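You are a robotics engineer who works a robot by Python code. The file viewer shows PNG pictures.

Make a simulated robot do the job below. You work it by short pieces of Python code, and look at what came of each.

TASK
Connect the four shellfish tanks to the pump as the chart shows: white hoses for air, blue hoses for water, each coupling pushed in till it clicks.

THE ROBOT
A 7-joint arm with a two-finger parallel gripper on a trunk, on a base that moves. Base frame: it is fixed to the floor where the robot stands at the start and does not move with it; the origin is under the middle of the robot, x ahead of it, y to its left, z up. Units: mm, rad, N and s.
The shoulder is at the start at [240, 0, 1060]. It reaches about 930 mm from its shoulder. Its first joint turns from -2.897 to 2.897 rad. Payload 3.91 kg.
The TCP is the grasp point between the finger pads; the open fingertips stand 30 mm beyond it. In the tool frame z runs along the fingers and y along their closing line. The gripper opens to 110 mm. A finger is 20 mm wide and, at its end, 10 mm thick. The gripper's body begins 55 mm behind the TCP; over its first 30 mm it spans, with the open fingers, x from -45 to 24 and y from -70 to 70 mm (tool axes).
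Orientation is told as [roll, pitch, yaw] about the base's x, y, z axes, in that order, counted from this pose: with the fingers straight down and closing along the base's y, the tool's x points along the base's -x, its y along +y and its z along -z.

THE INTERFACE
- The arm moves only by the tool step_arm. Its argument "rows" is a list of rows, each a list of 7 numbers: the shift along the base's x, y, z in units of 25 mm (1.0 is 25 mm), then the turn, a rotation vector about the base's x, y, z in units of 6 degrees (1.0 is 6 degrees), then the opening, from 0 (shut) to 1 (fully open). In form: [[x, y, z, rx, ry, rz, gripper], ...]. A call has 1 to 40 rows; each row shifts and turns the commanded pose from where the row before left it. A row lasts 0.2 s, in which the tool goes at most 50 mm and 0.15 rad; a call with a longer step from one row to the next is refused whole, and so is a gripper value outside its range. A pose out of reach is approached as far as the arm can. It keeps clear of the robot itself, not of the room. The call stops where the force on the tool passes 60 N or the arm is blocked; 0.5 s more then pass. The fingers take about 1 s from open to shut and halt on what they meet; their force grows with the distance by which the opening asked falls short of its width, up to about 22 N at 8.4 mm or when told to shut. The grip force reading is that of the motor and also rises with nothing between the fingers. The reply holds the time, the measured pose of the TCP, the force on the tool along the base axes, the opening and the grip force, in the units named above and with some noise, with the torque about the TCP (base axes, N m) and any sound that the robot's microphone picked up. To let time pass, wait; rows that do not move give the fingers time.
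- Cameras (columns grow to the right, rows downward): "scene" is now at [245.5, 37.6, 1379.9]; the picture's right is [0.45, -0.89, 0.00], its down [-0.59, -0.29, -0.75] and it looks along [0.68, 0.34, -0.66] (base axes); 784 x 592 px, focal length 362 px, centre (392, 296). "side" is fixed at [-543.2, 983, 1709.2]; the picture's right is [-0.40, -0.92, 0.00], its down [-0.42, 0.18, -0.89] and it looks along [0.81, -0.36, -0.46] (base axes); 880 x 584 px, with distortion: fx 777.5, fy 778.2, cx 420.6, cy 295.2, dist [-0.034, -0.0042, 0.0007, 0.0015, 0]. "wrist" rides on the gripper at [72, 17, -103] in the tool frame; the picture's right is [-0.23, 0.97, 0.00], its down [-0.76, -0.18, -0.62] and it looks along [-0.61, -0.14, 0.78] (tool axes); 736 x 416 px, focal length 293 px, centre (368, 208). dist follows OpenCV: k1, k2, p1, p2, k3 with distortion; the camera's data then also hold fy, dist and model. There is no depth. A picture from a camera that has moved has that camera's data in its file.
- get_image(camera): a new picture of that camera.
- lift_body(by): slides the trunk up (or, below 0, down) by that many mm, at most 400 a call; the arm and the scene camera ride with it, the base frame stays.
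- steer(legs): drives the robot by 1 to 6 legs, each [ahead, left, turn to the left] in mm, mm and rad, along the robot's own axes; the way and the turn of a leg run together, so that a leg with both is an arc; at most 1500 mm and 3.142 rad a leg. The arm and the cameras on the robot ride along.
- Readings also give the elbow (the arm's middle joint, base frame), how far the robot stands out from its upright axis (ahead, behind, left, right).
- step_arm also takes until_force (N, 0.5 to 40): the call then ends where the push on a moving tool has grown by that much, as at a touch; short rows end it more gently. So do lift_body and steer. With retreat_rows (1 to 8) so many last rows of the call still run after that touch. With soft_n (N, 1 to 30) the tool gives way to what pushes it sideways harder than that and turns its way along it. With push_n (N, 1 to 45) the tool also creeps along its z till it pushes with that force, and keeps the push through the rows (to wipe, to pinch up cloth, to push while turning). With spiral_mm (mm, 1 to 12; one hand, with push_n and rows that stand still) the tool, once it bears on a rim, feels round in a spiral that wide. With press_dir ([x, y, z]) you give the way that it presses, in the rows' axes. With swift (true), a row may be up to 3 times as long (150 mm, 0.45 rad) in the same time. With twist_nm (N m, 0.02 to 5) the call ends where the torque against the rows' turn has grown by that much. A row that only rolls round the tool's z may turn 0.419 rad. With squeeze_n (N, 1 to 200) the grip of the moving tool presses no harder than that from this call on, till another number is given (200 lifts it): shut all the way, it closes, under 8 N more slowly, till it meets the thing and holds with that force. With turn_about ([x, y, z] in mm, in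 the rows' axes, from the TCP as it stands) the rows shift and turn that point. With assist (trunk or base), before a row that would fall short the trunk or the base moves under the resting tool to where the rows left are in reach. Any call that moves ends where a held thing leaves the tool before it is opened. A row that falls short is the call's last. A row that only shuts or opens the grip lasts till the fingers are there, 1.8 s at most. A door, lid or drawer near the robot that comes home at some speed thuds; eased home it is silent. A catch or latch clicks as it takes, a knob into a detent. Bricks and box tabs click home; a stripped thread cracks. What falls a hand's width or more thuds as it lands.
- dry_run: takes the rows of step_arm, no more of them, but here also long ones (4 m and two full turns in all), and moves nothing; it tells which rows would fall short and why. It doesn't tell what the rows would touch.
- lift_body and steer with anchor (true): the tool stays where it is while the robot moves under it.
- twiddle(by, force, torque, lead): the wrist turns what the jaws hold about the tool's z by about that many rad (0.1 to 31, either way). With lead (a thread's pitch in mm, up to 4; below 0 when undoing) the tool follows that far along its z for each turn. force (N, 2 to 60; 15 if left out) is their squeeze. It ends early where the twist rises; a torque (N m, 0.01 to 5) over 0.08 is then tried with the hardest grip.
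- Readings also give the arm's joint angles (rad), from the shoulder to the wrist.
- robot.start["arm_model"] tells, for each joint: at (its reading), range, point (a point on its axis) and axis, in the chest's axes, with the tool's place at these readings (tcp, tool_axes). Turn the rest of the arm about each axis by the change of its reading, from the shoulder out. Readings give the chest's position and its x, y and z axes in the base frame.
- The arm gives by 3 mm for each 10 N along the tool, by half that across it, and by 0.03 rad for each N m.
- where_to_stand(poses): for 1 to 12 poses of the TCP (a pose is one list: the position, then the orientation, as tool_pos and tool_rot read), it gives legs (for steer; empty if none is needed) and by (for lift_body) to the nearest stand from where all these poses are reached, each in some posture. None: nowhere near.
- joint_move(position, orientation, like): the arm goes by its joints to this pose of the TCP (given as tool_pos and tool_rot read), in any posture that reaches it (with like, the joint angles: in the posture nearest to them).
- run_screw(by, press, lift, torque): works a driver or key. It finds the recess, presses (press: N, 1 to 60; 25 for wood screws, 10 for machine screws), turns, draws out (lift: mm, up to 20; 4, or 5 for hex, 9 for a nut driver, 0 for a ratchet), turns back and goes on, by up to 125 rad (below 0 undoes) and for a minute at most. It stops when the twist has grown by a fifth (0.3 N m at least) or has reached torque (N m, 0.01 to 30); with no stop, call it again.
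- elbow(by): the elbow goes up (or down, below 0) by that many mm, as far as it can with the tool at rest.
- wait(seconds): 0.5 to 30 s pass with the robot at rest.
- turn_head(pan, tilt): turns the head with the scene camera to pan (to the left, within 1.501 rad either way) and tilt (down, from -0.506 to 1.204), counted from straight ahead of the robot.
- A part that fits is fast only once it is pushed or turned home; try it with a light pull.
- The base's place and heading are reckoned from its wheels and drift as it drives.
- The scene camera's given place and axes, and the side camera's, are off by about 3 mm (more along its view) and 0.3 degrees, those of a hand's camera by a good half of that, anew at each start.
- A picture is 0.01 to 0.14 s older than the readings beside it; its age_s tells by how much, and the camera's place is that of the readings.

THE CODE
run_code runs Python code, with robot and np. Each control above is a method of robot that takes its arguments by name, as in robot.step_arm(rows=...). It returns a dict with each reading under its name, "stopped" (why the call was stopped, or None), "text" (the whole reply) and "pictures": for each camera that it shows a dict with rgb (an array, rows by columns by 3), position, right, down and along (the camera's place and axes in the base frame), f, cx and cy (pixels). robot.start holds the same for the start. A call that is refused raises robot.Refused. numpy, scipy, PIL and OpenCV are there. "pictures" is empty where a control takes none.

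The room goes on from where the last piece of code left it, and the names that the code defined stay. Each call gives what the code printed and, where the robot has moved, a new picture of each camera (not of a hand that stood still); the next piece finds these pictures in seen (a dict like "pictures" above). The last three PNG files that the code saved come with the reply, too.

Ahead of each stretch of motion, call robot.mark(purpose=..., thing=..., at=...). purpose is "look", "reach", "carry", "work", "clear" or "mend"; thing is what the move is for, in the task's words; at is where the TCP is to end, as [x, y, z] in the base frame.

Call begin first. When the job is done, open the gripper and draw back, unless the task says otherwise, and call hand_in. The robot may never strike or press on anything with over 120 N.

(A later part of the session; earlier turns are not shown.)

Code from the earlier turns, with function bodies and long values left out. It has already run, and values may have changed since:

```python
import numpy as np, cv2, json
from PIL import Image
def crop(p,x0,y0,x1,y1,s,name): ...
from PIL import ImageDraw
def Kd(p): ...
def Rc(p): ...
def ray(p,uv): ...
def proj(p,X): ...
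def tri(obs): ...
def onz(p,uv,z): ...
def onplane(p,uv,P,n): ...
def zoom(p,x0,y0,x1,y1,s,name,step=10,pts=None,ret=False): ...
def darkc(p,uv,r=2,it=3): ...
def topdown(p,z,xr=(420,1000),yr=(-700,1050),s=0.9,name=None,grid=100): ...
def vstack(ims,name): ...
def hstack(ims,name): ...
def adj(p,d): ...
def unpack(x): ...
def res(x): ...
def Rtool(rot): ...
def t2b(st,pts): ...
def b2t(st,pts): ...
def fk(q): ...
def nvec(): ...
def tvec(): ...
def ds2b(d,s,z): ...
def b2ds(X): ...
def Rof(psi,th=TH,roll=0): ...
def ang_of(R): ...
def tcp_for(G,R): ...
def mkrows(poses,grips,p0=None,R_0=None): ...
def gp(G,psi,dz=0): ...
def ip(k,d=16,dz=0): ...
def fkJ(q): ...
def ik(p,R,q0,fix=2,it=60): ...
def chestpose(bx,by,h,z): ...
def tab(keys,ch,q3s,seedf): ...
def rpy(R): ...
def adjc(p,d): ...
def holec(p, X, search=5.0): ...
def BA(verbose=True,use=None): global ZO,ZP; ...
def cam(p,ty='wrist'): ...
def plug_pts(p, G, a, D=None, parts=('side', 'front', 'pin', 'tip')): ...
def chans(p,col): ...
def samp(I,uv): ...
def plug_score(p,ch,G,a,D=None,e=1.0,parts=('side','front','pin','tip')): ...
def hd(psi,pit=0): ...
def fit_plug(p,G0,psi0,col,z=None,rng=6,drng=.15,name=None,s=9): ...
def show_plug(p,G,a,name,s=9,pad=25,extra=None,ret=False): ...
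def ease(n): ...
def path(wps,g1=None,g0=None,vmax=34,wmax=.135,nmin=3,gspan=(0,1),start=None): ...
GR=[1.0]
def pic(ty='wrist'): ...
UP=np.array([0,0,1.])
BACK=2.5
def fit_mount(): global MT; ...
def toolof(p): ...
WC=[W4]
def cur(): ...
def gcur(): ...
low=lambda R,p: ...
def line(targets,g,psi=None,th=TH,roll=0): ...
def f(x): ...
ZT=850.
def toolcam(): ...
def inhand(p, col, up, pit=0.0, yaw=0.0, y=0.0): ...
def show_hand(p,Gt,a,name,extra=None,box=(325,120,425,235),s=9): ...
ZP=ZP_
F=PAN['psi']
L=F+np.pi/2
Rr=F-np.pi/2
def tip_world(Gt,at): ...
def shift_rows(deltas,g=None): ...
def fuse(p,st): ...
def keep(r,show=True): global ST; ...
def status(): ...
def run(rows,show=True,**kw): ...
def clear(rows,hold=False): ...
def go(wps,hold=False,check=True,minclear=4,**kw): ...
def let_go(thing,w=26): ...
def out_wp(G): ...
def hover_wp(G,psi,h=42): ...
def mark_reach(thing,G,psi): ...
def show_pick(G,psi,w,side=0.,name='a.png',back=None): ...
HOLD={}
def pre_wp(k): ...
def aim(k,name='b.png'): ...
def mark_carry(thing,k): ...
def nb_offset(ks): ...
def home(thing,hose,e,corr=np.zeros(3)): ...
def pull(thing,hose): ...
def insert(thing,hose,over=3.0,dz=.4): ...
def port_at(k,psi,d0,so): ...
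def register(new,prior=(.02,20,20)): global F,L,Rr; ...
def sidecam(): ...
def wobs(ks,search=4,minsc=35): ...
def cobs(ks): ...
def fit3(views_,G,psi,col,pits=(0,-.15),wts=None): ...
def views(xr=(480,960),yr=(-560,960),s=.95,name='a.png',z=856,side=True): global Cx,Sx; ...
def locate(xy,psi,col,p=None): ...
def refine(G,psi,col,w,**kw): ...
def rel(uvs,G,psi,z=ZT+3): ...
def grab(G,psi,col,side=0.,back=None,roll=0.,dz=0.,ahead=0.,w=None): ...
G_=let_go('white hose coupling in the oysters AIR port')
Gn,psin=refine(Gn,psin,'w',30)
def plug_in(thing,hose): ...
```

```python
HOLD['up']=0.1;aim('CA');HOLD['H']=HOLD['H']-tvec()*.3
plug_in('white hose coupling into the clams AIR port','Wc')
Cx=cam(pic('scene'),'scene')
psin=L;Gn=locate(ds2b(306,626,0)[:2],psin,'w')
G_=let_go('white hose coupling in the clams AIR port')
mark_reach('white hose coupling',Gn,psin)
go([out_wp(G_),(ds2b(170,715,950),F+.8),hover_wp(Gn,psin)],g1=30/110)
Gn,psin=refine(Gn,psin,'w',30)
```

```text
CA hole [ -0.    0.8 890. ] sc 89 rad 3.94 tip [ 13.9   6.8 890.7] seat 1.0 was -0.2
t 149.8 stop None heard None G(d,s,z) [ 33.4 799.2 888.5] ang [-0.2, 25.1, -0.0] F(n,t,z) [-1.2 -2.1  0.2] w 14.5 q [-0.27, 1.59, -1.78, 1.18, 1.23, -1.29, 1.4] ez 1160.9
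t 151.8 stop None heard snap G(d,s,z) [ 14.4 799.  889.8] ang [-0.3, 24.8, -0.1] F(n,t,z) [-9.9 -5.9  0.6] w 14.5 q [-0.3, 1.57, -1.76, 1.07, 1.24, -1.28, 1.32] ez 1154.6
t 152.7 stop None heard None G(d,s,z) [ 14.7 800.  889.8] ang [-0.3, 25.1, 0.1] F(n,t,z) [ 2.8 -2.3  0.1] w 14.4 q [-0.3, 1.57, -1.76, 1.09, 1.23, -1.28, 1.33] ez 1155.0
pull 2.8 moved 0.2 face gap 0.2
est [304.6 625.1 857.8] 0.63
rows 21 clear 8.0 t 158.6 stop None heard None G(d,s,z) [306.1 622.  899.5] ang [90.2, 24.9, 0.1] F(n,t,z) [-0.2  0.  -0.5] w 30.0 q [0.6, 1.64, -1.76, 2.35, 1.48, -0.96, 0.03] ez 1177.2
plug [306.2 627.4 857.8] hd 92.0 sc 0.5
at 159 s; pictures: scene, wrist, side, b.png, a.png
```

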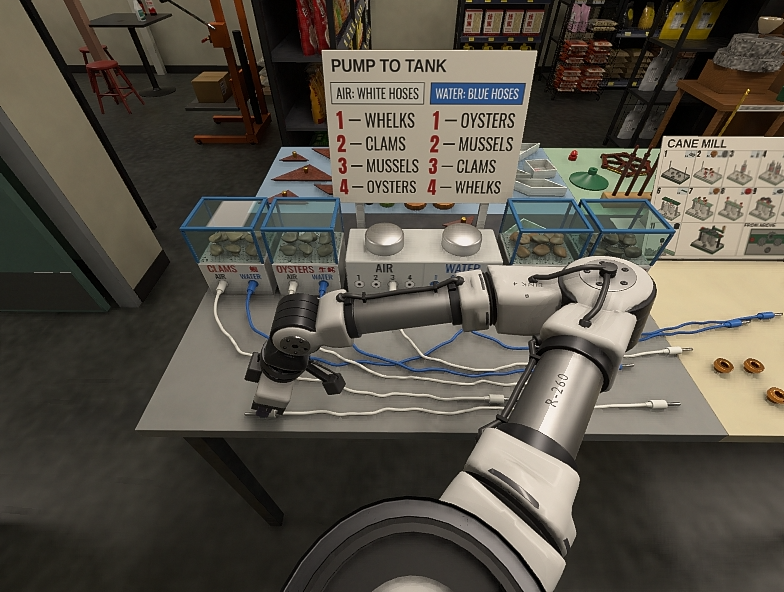

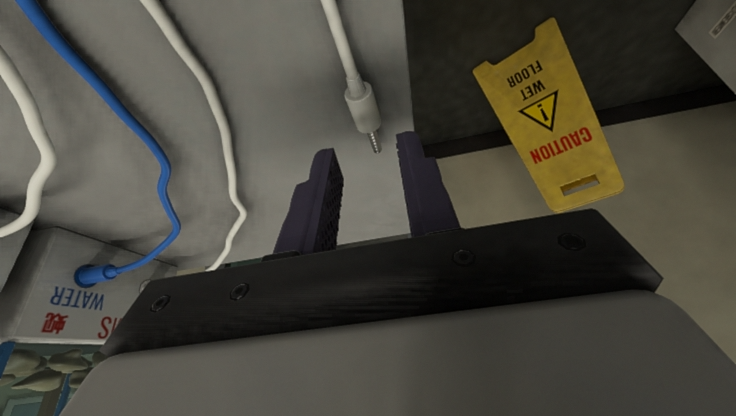

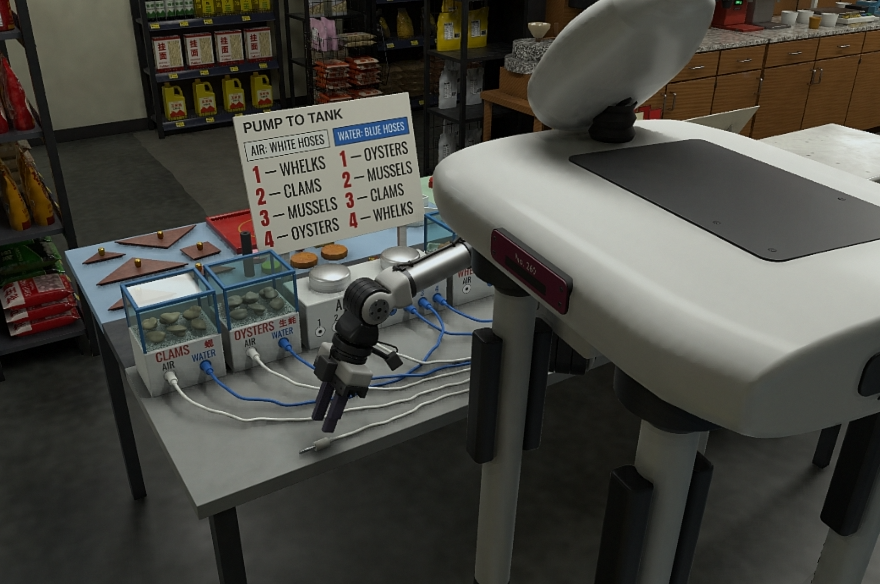

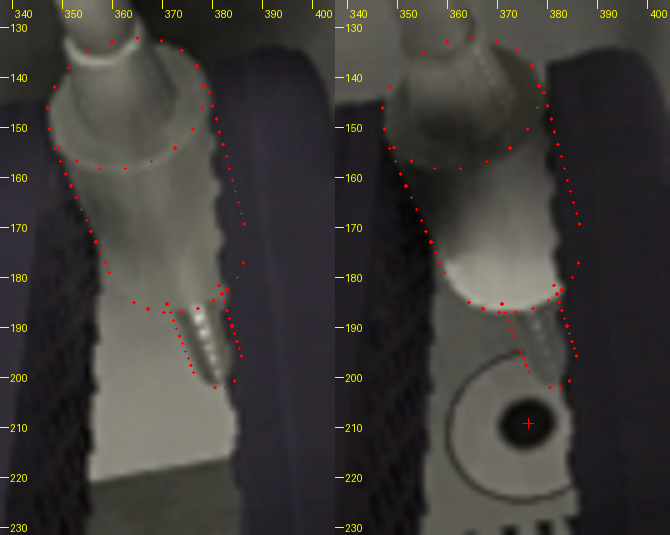

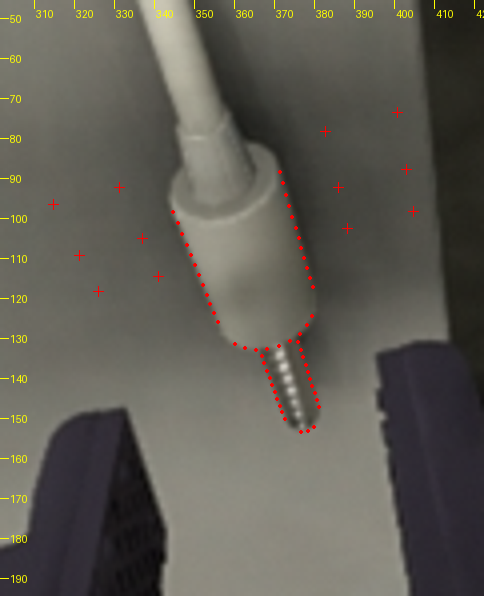

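```python
Cx=cam(pic('scene'),'scene')
topdown(Cx,856,xr=(520,760),yr=(60,480),s=2.6,name='a.png')
X=onz(Cx,(496,398.5),ZP);print(X,b2ds(X))
Gc=locate(X[:2],Rr,'w')
rows=path([(ds2b(280,520,945),F+.8),(ds2b(265,330,945),F-.7),hover_wp(Gc,Rr)],g1=23/110);print(len(rows),robot.dry_run(rows=rows)['text'])
```

```text
[609.4 295.  857.8] [272.6 207.8 857.8]
est [271.8 208.2 857.8] 0.54
30 would fall short: row 11, 12, 13, 14, 15, 16, 17, 19 (row 11: joint 4 at its end (1 is at the shoulder); short by 16.0 mm and 0.14 rad; another posture of the arm reaches the last pose; with assist the robot looks for a place from which the rows are in reach)
at 159 s; pictures: scene, wrist, side, a.png
```

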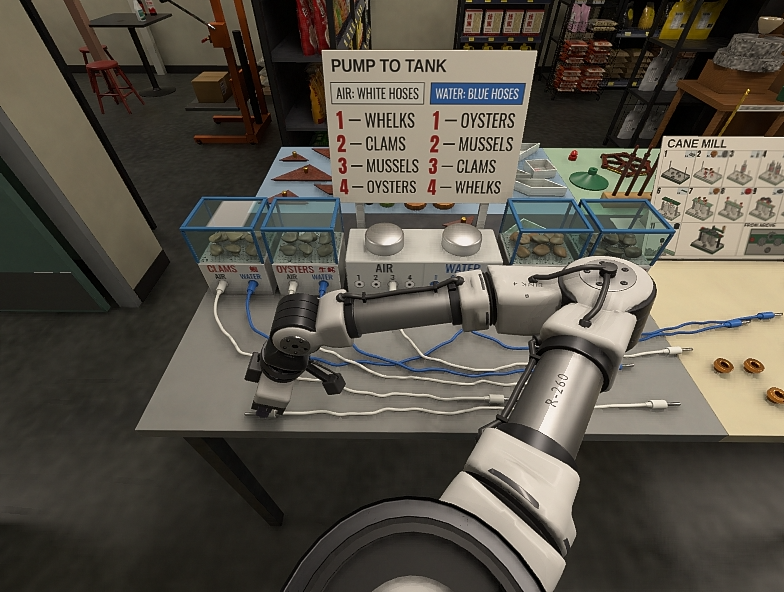

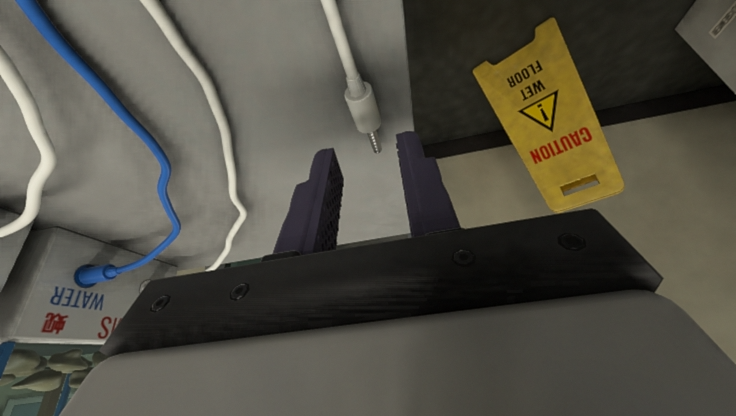

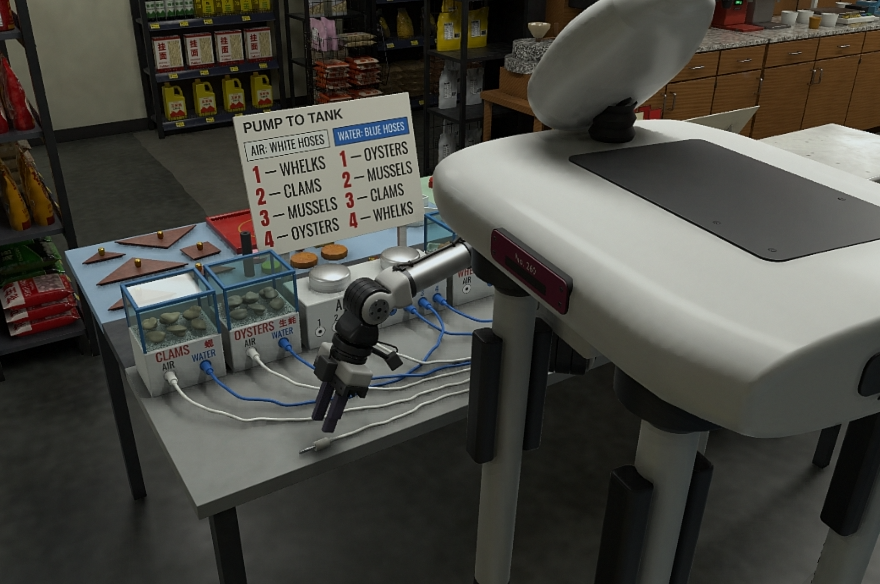

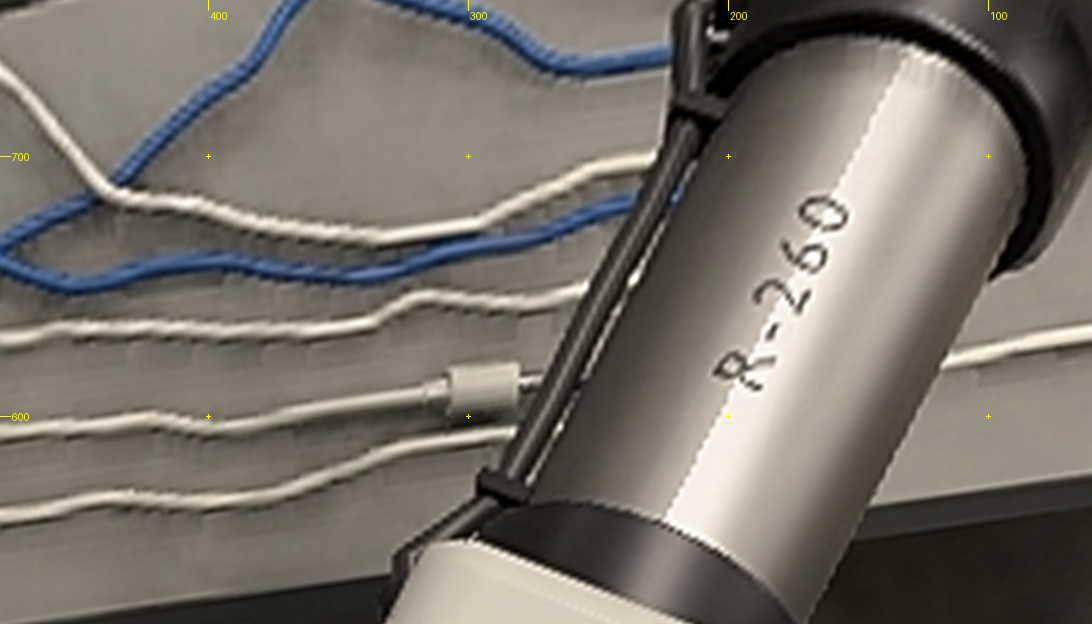

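```python
Gn,psin=Gc,Rr
mark_reach('free coupling of the white hose from the clams',Gn,psin)
go([(ds2b(225,545,940),F+.75),(ds2b(180,410,948),F),(ds2b(225,275,938),F-.85),hover_wp(Gn,psin)],g1=22/110)
Gn,psin=refine(Gn,psin,'w',22)
def profile(G,psi,name='b.png',ur=(-75,85),vr=(-55,55),s=4.5):
    p=cam(WC[0]);a=hd(psi);b=np.cross(UP,a)
    U,V=np.meshgrid(np.arange(ur[0],ur[1],1/s),np.arange(vr[1],vr[0],-1/s))
    uv=proj(p,np.r_[G[:2],ZT+3]+U.reshape(-1,1)*a+V.reshape(-1,1)*b).astype(np.float32)
    im=Image.fromarray(cv2.remap(p['rgb'],uv[:,0].reshape(U.shape),uv[:,1].reshape(U.shape),cv2.INTER_CUBIC));d=ImageDraw.Draw(im)
    for u in range(-60,ur[1],20):
        for v in range(-50,vr[1],10):
            X=(u-ur[0])*s;Y=(vr[1]-v)*s;d.line([X-2,Y,X+2,Y],fill=(255,255,0))
            if u==-60:d.text((2,Y-5),str(v),fill=(255,255,0))
        d.text(((u-ur[0])*s,2),str(u),fill=(255,255,0))
    im.save(name)
profile(Gn,psin,'a.png')
```

```text
rows 30 clear 164.8 t 165.7 stop None heard None G(d,s,z) [269.9 209.8 899.2] ang [-90.2, 25.0, 0.3] F(n,t,z) [0.5 0.4 0. ] w 21.9 q [1.21, 1.67, -1.78, 2.3, 1.24, -1.7, 2.52] ez 1189.0
plug [273.1 207.6 857.8] hd -91.8 sc 0.62
at 166 s; pictures: scene, wrist, side, a.png
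```

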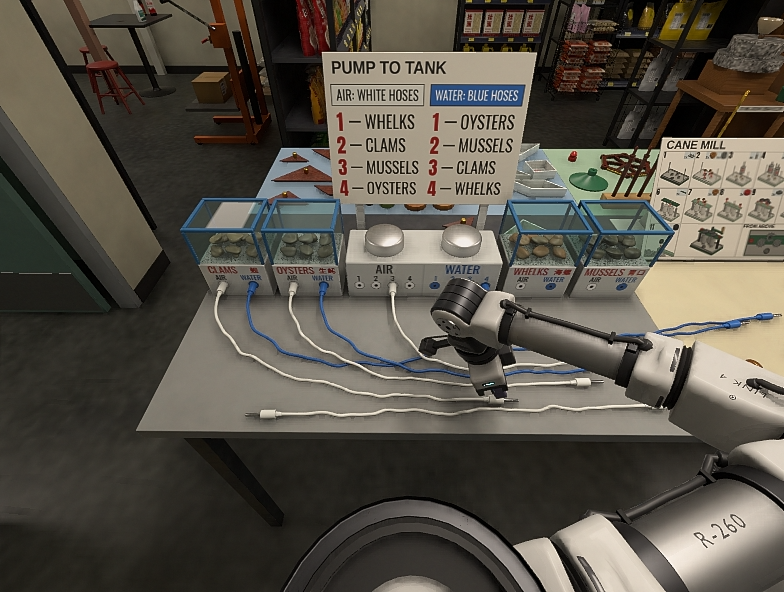

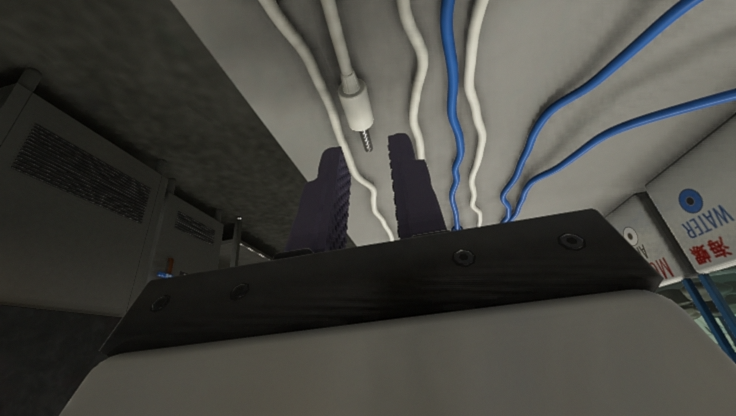

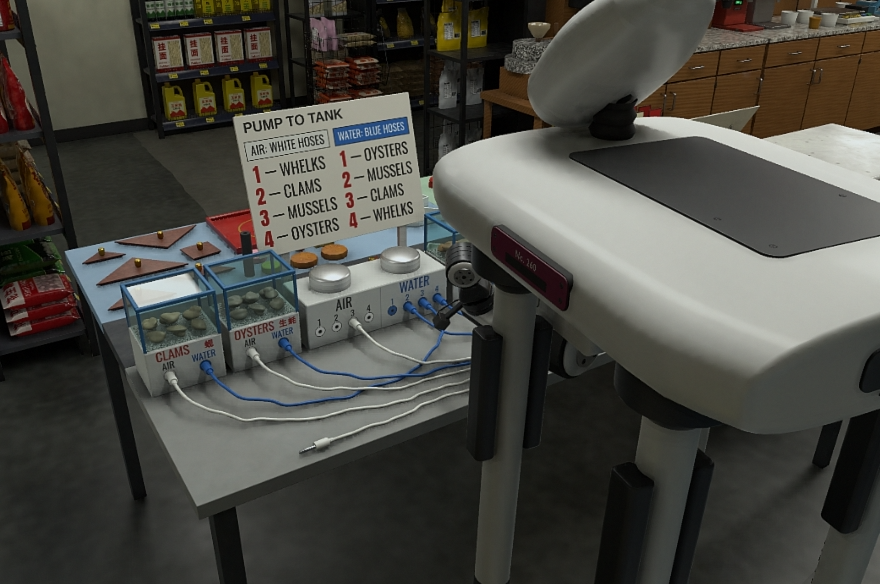

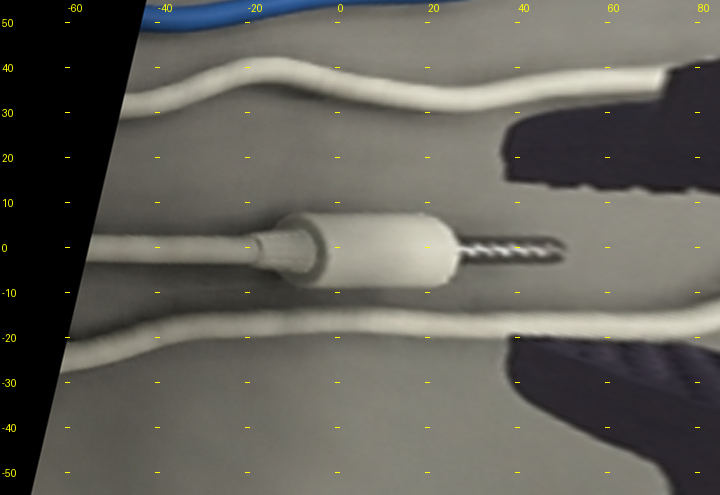

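```python
def grab_via(G,psi,col,via,dz=0.,side=0.):
    a=hd(psi);b=np.cross(UP,a);g0=gcur();dz=dz+.4*np.clip(g0[2]-(ZP+42),-2.5,2.5)
    c=np.r_[G[:2],ZP+dz];V=[c+a*u+b*v for u,v in via]+[c-a*BACK+b*side]
    t1=V[0];h=g0[2]-t1[2];e=np.r_[(g0-t1)[:2],0]
    T=[t1+UP*h*f+e*fe for f,fe in((.97,.8),(.87,.48),(.7,.2),(.48,.03),(.28,0),(.12,0),(.03,0),(0,0))]+V[1:]
    r=run(line(T,GR[0],psi),show=False);Fz=r['ft_force'][2];z1=gcur()[2];status()
    HOLD.update(z1=z1,col=col)
    return r
def shut():
    r=run([[0,0,0,0,0,0,0.]],show=False);status();col=HOLD['col']
    assert 13<r['gripper_width']<16
    up=ZP-(HOLD['z1']+gcur()[2])/2;al,Gt,at=inhand(WC[0],col,up);HOLD.update(up=up,al=al,Gt=Gt,at=at,img=WC[0]);print('seat',round(al,1),'up',round(up,1))
grab_via(Gn,psin,'w',[(62,9.5),(62,5),(59,0),(52,-1),(42,-1),(30,-.7),(18,-.5),(8,-.5),(1,-.5)],dz=-.2,side=-.3)
zoom(WC[0],290,90,450,240,5,'a.png')
```

```text
t 169.5 stop None heard None G(d,s,z) [275.1 211.2 858.1] ang [-91.4, 25.1, -0.2] F(n,t,z) [-0.1 -1.2 -1.1] w 21.9 q [1.19, 1.61, -1.87, 2.28, 1.17, -1.69, 2.56] ez 1163.5
at 170 s; pictures: scene, wrist, side, a.png
```

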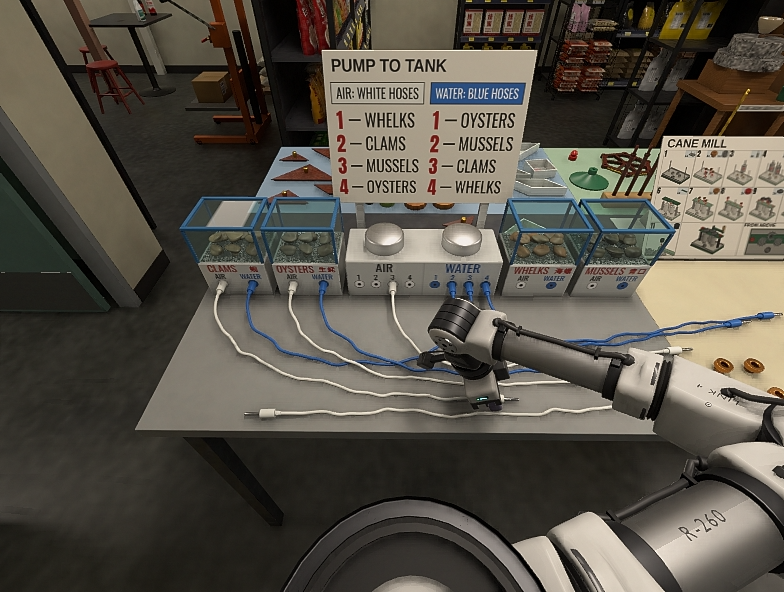

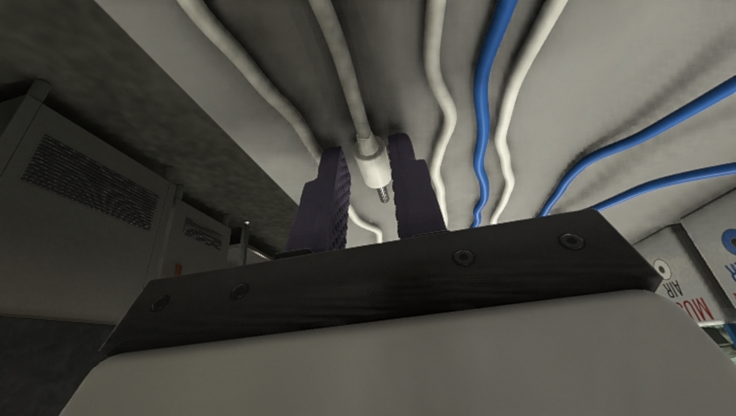

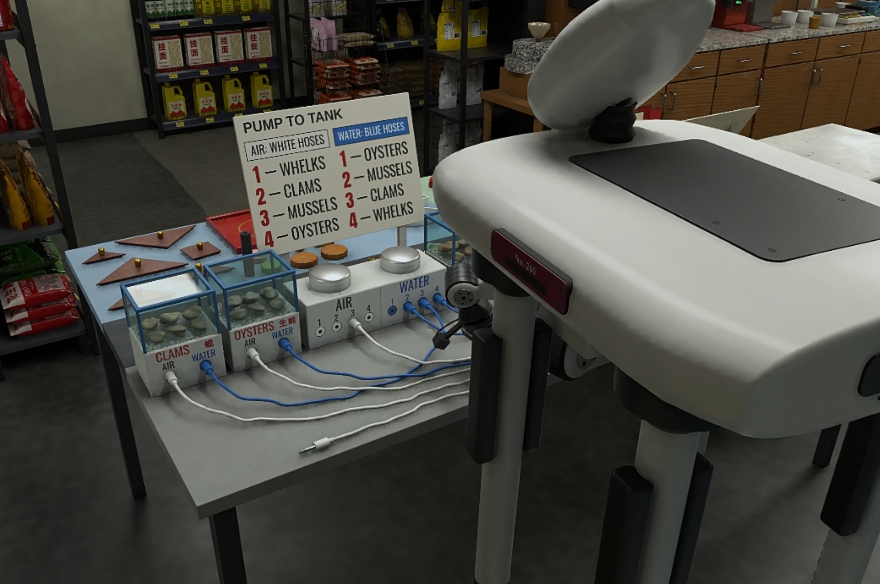

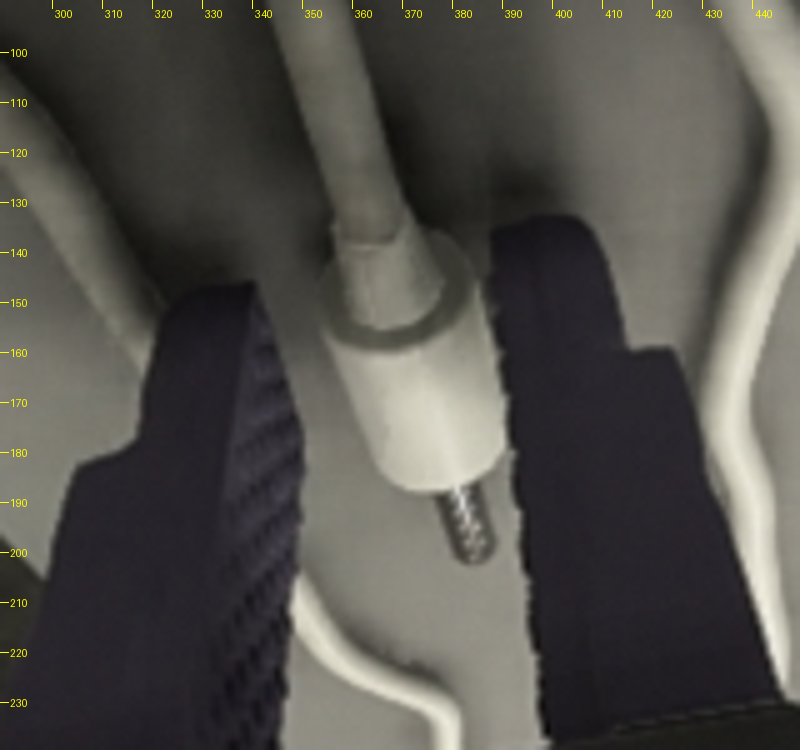

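```python
shut()
mark_carry('white hose coupling from the clams to pump AIR 2','A2')
go([(ds2b(258,212,900),Rr+.15),(ds2b(165,270,945),Rr+.85),(ds2b(95,395,940),F-.15),(ds2b(75,445,912),F),pre_wp('A2')],hold=True,vmax=30)
aim('A2')
```

```text
t 170.3 stop None heard None G(d,s,z) [274.8 211.4 858.1] ang [-91.4, 25.1, -0.2] F(n,t,z) [-0.1 -0.4 -0.5] w 14.8 q [1.19, 1.61, -1.87, 2.28, 1.17, -1.69, 2.56] ez 1163.5
seat 4.0 up -0.3
rows 18 clear 18.0 t 174.3 stop None heard None G(d,s,z) [ 64.1 449.6 890. ] ang [-0.5, 24.8, 0.1] F(n,t,z) [ 0.4  0.6 -0.6] w 14.8 q [0.68, 1.62, -1.76, 1.95, 1.13, -1.21, 1.24] ez 1170.7
A2 hole [  0.   -1.  889.3] sc 107 rad 3.84 tip [ 17.1   6.6 889.5] seat 4.0 was 4.0
at 174 s; pictures: scene, wrist, side, b.png
```

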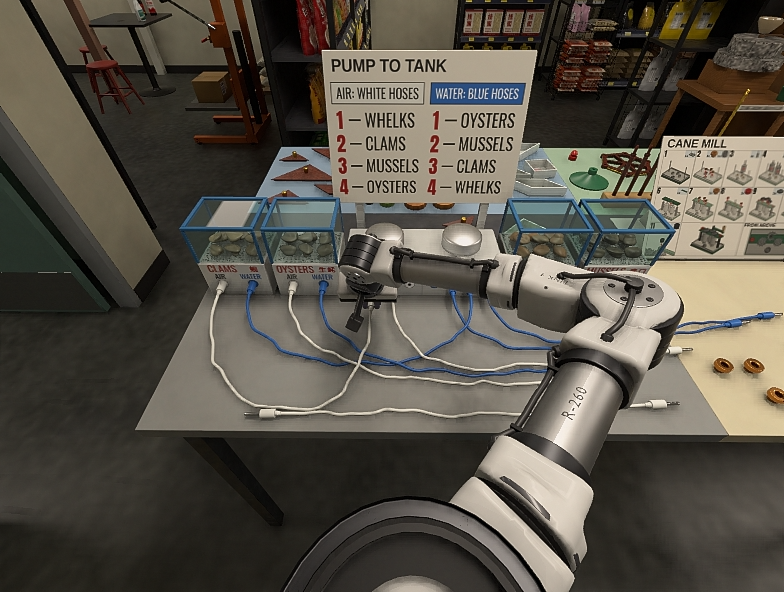

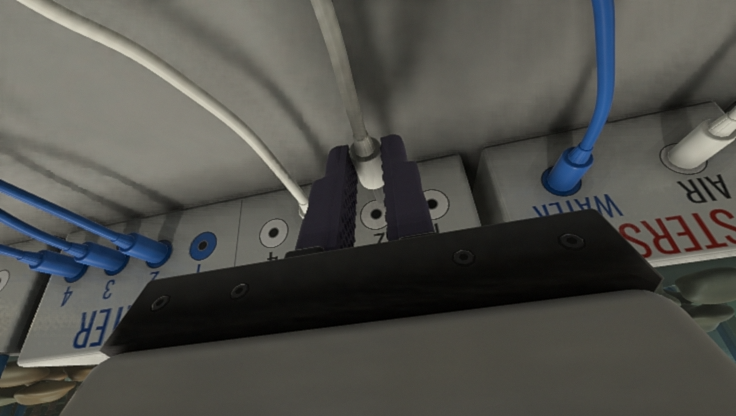

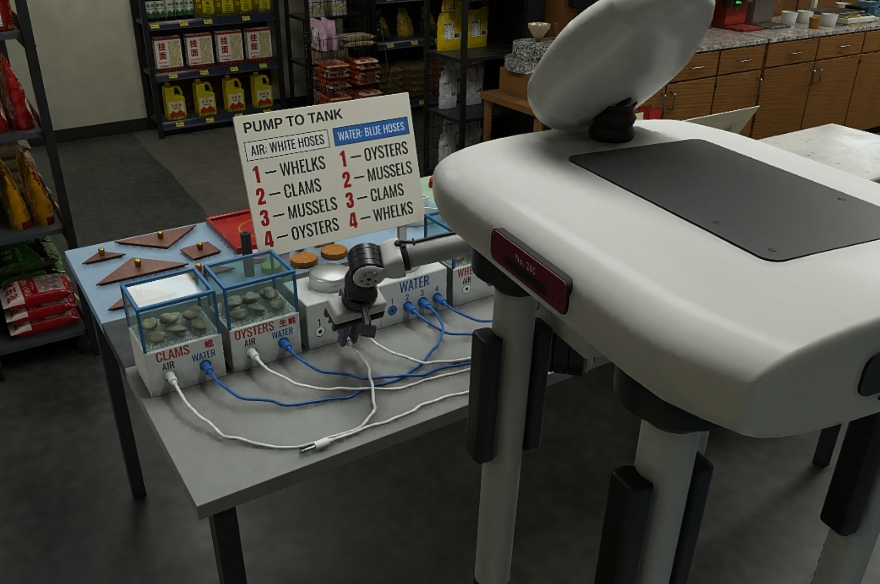

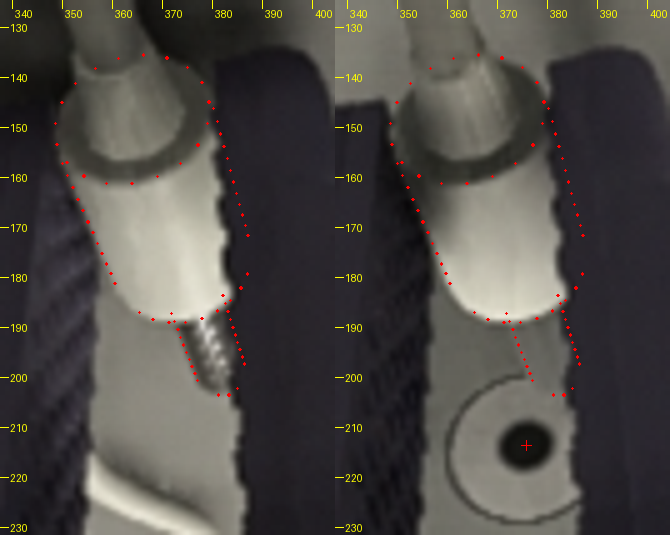

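```python
plug_in('white hose coupling into pump AIR 2','Wc')
Cx=cam(pic('scene'),'scene')
psin=L;Gn=locate(onz(Cx,(267.5,413),ZP)[:2],psin,'w')
G_=let_go('white hose coupling in pump AIR 2')
mark_reach('white hose coupling',Gn,psin)
go([out_wp(G_),(ds2b(160,540,952),F+.75),hover_wp(Gn,psin)],g1=22/110)
Gn,psin=refine(Gn,psin,'w',22);profile(Gn,psin,'a.png',s=3.5)
```

```text
t 176.4 stop None heard None G(d,s,z) [ 35.9 443.5 890.6] ang [-0.4, 24.7, 0.2] F(n,t,z) [-1.9  0.1  0.9] w 14.8 q [0.65, 1.6, -1.76, 1.84, 1.14, -1.18, 1.16] ez 1170.3
t 178.1 stop None heard snap G(d,s,z) [ 18.2 443.  889.4] ang [-0.4, 24.3, 0.1] F(n,t,z) [-9.7 -0.2  1. ] w 14.8 q [0.62, 1.59, -1.75, 1.77, 1.17, -1.18, 1.11] ez 1166.1
t 179.0 stop None heard None G(d,s,z) [ 17.7 442.3 890. ] ang [-0.3, 25.1, 0.2] F(n,t,z) [ 4.5  2.  -0.1] w 14.8 q [0.63, 1.58, -1.75, 1.78, 1.15, -1.18, 1.12] ez 1168.0
pull 4.5 moved -0.4 face gap 0.2
est [304.3 625.8 857.8] 0.73
rows 21 clear 11.2 t 184.7 stop None heard None G(d,s,z) [304.8 624.  897.4] ang [90.3, 24.9, -0.4] F(n,t,z) [-0.5  0.6  0.7] w 22.8 q [0.61, 1.57, -1.73, 2.35, 1.44, -1.02, 0.02] ez 1153.8
plug [306.1 625.8 857.8] hd 92.1 sc 0.5
at 185 s; pictures: scene, wrist, side, a.png
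```

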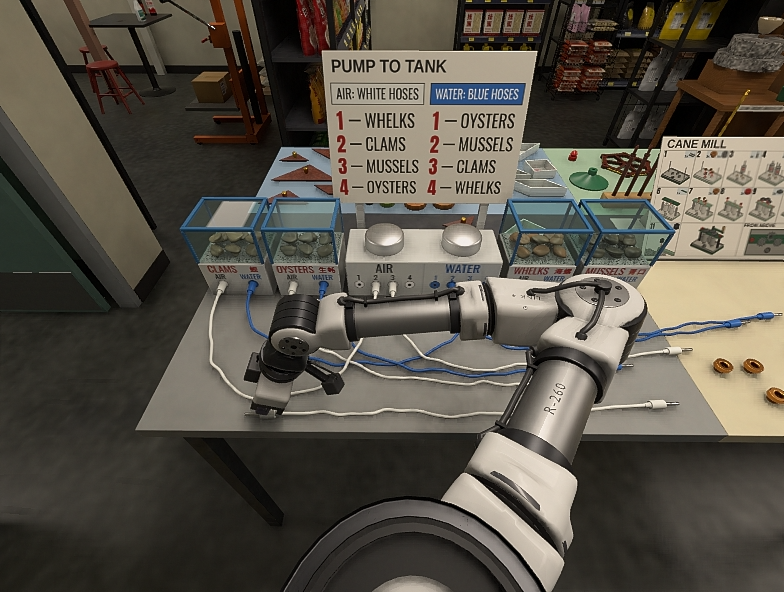

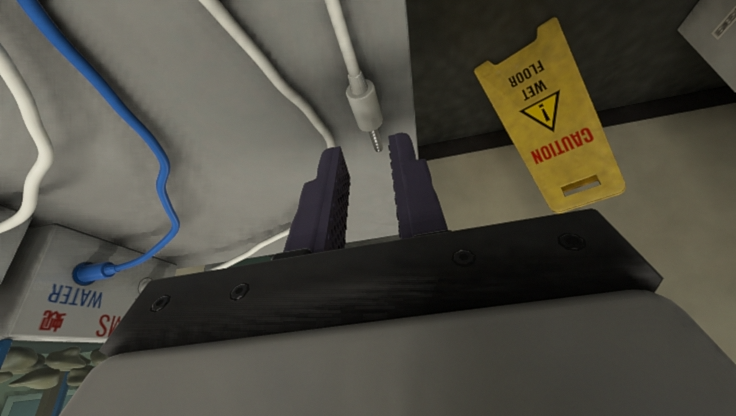

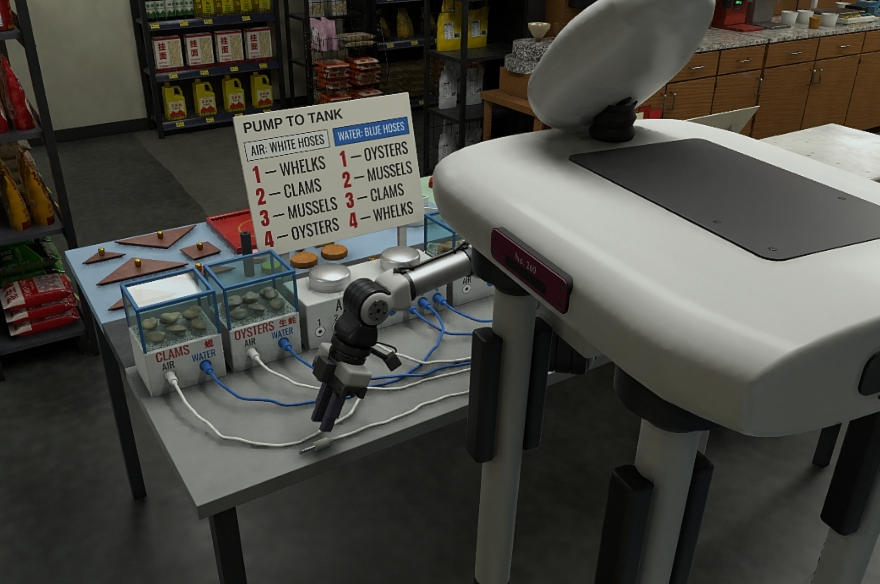

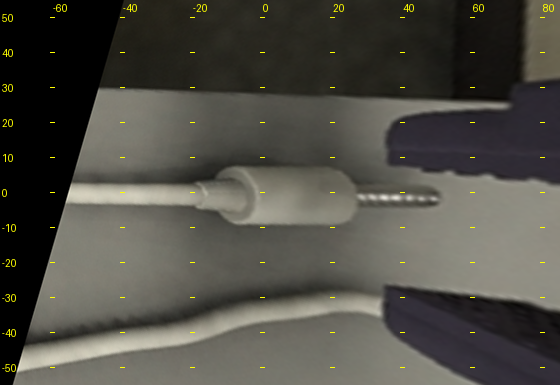

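```python
grab(Gn,psin,'w')
mark_carry('white hose coupling to pump AIR 1','A1')
go([(ds2b(292,628,900),psin-.1),(ds2b(205,590,945),F+.8),(ds2b(105,505,925),F+.12),pre_wp('A1')],hold=True,vmax=30)
aim('A1')
```

```text
down: Fz 0.9 z 858.3 stop None
t 187.0 stop None heard None G(d,s,z) [305.8 622.6 858.3] ang [91.8, 24.9, 0.2] F(n,t,z) [0.6 1.1 0.4] w 14.7 q [0.61, 1.52, -1.83, 2.31, 1.37, -0.98, -0.03] ez 1132.0
seat 5.1 up -0.5
rows 19 clear 19.1 t 191.4 stop None heard None G(d,s,z) [ 64.1 488.9 890.2] ang [0.1, 25.1, -0.1] F(n,t,z) [-0.2 -0.4 -0.3] w 14.7 q [0.59, 1.59, -1.73, 1.93, 1.11, -1.27, 1.28] ez 1156.5
A1 hole [  0.   -0.9 888.9] sc 100 rad 3.87 tip [ 15.9   7.4 889.7] seat 5.2 was 5.1
at 191 s; pictures: scene, wrist, side, b.png
```

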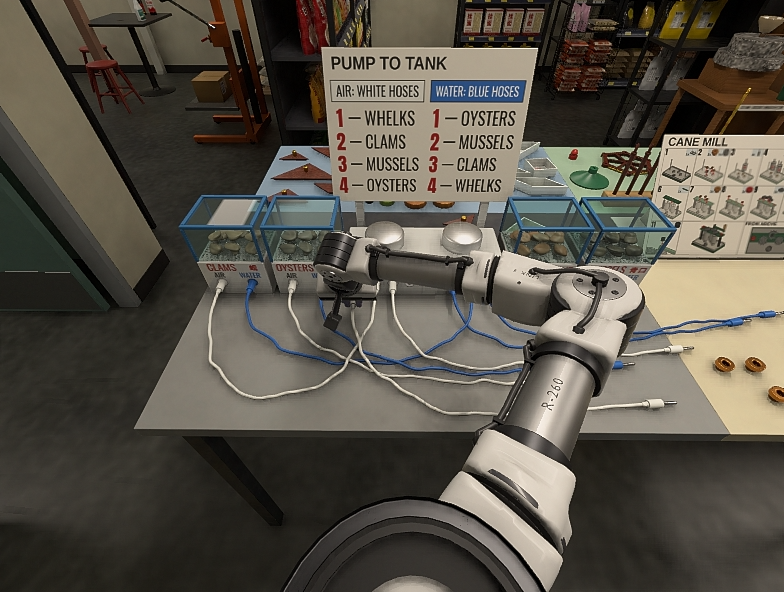

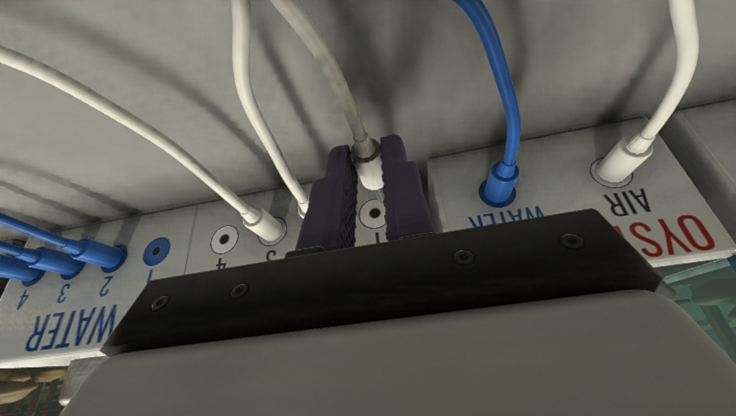

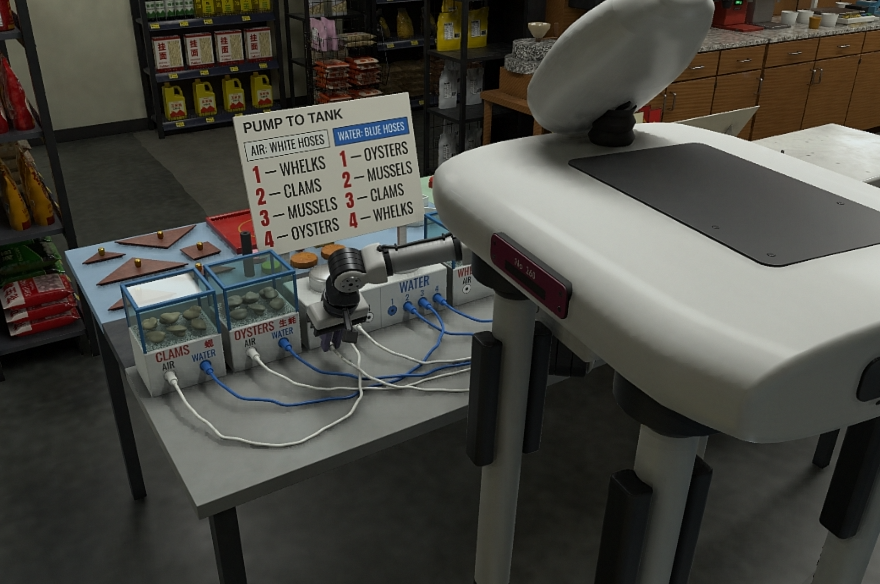

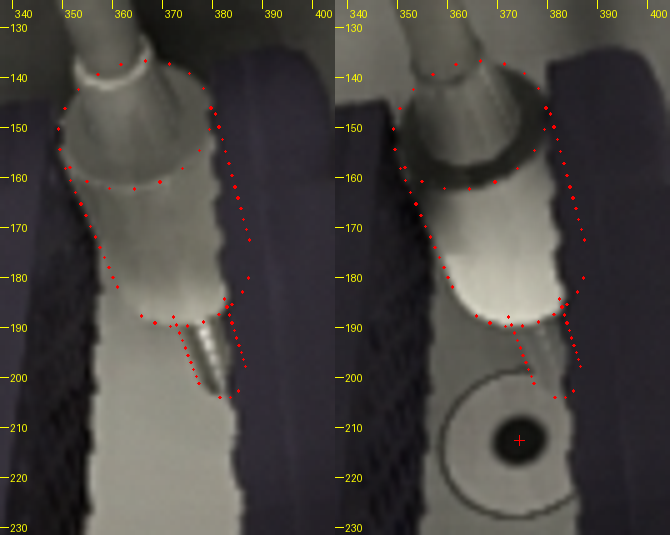

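```python
HOLD['up']=-0.1;aim('A1',name='c.png');import os;os.remove('c.png')
plug_in('white hose coupling into pump AIR 1','Wd')
psin=Rr;Gn=onz(Cx,(583,381),ZP);print(b2ds(Gn))
G_=let_go('white hose coupling in pump AIR 1')
mark_reach('free coupling of the white hose from the oysters',Gn,psin)
go([out_wp(G_),(ds2b(120,380,965),F-.3),(ds2b(205,160,945),Rr+.35),hover_wp(Gn,psin)],g1=23/110)
Gn,psin=refine(Gn,psin,'w',23,rng=12);profile(Gn,psin,'a.png',s=3.5)
```

```text
A1 hole [  0.   -0.9 888.9] sc 100 rad 3.87 tip [ 16.7   7.4 890.1] seat 4.4 was 5.1
t 193.3 stop None heard None G(d,s,z) [ 37.9 481.4 888.9] ang [0.1, 25.0, -0.2] F(n,t,z) [-2.2 -1.4  0.4] w 14.3 q [0.58, 1.57, -1.72, 1.84, 1.12, -1.25, 1.21] ez 1150.2
t 195.0 stop None heard snap G(d,s,z) [ 18.9 481.5 889.6] ang [0.1, 24.3, -0.3] F(n,t,z) [-9.9 -0.9  1.1] w 14.3 q [0.54, 1.58, -1.72, 1.76, 1.16, -1.24, 1.16] ez 1152.4
t 195.9 stop None heard None G(d,s,z) [ 18.4 481.5 889.1] ang [0.1, 25.3, -0.1] F(n,t,z) [3.8 0.2 1.9] w 14.3 q [0.55, 1.58, -1.72, 1.77, 1.14, -1.23, 1.17] ez 1151.3
pull 3.8 moved -0.5 face gap 0.5
[229.7  29.  857.8]
rows 23 clear 13.1 t 201.9 stop None heard None G(d,s,z) [229.   32.3 900.3] ang [-89.8, 24.4, 0.1] F(n,t,z) [-1.   0.6 -0.2] w 23.5 q [1.39, 1.64, -1.73, 1.92, 1.18, -1.56, 1.98] ez 1178.2
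plug [234.8  34.  857.8] hd -87.9 sc 0.5
at 202 s; pictures: scene, wrist, side, a.png
```

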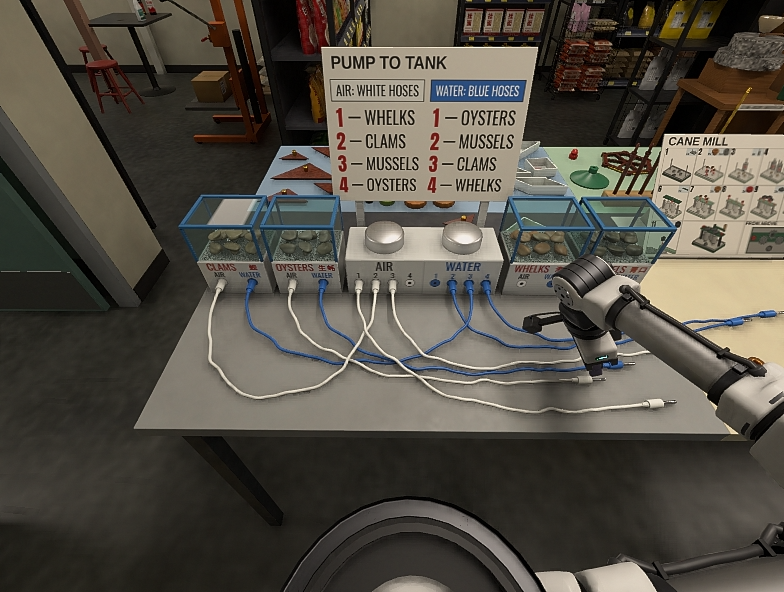

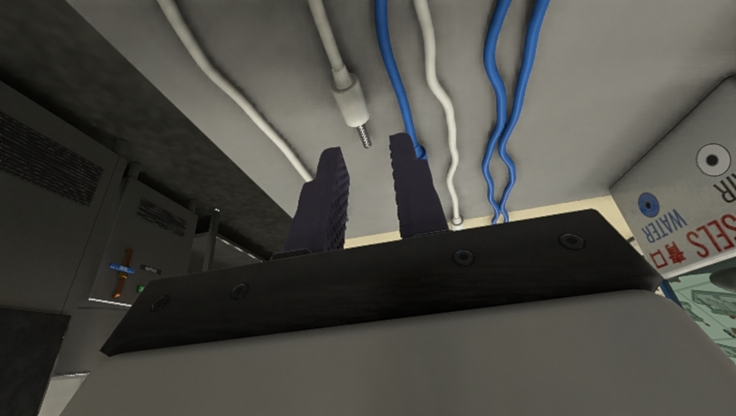

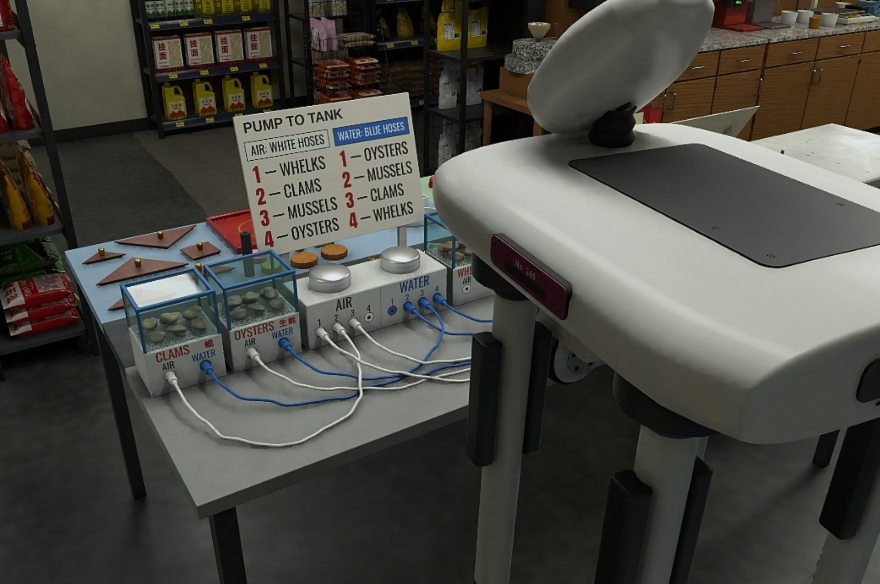

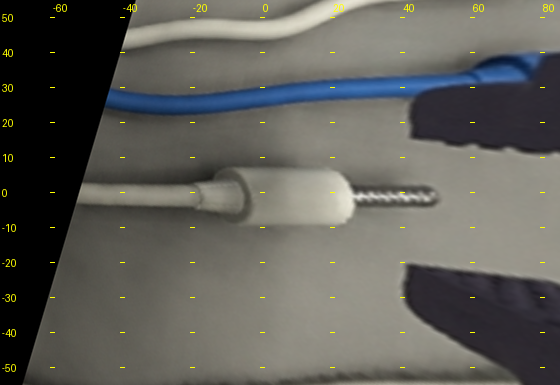

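```python
grab(Gn,psin,'w',side=-1)
mark_carry('white hose coupling from the oysters to pump AIR 4','A4')
go([(ds2b(222,38,900),Rr+.12),(ds2b(125,120,950),Rr+.7),(ds2b(82,290,950),F-.2),(ds2b(72,364,915),F),pre_wp('A4')],hold=True,vmax=30)
aim('A4')
```

```text
down: Fz 0.0 z 858.3 stop None
t 204.2 stop None heard None G(d,s,z) [236.2  34.9 858.2] ang [-88.2, 25.2, 0.0] F(n,t,z) [ 0.2 -0.5 -0.3] w 14.8 q [1.4, 1.59, -1.82, 1.94, 1.09, -1.51, 2.0] ez 1153.3
seat 0.7 up -0.5
rows 20 clear 14.7 t 208.7 stop None heard None G(d,s,z) [ 59.9 372.8 890.5] ang [0.4, 24.9, 0.1] F(n,t,z) [ 0.4 -0.1  0.3] w 14.8 q [0.86, 1.59, -1.72, 1.95, 1.16, -1.18, 1.04] ez 1157.5
A4 hole [  0.   -0.2 888.9] sc 106 rad 3.85 tip [ 16.    8.6 890. ] seat 0.9 was 0.7
at 209 s; pictures: scene, wrist, side, b.png
```

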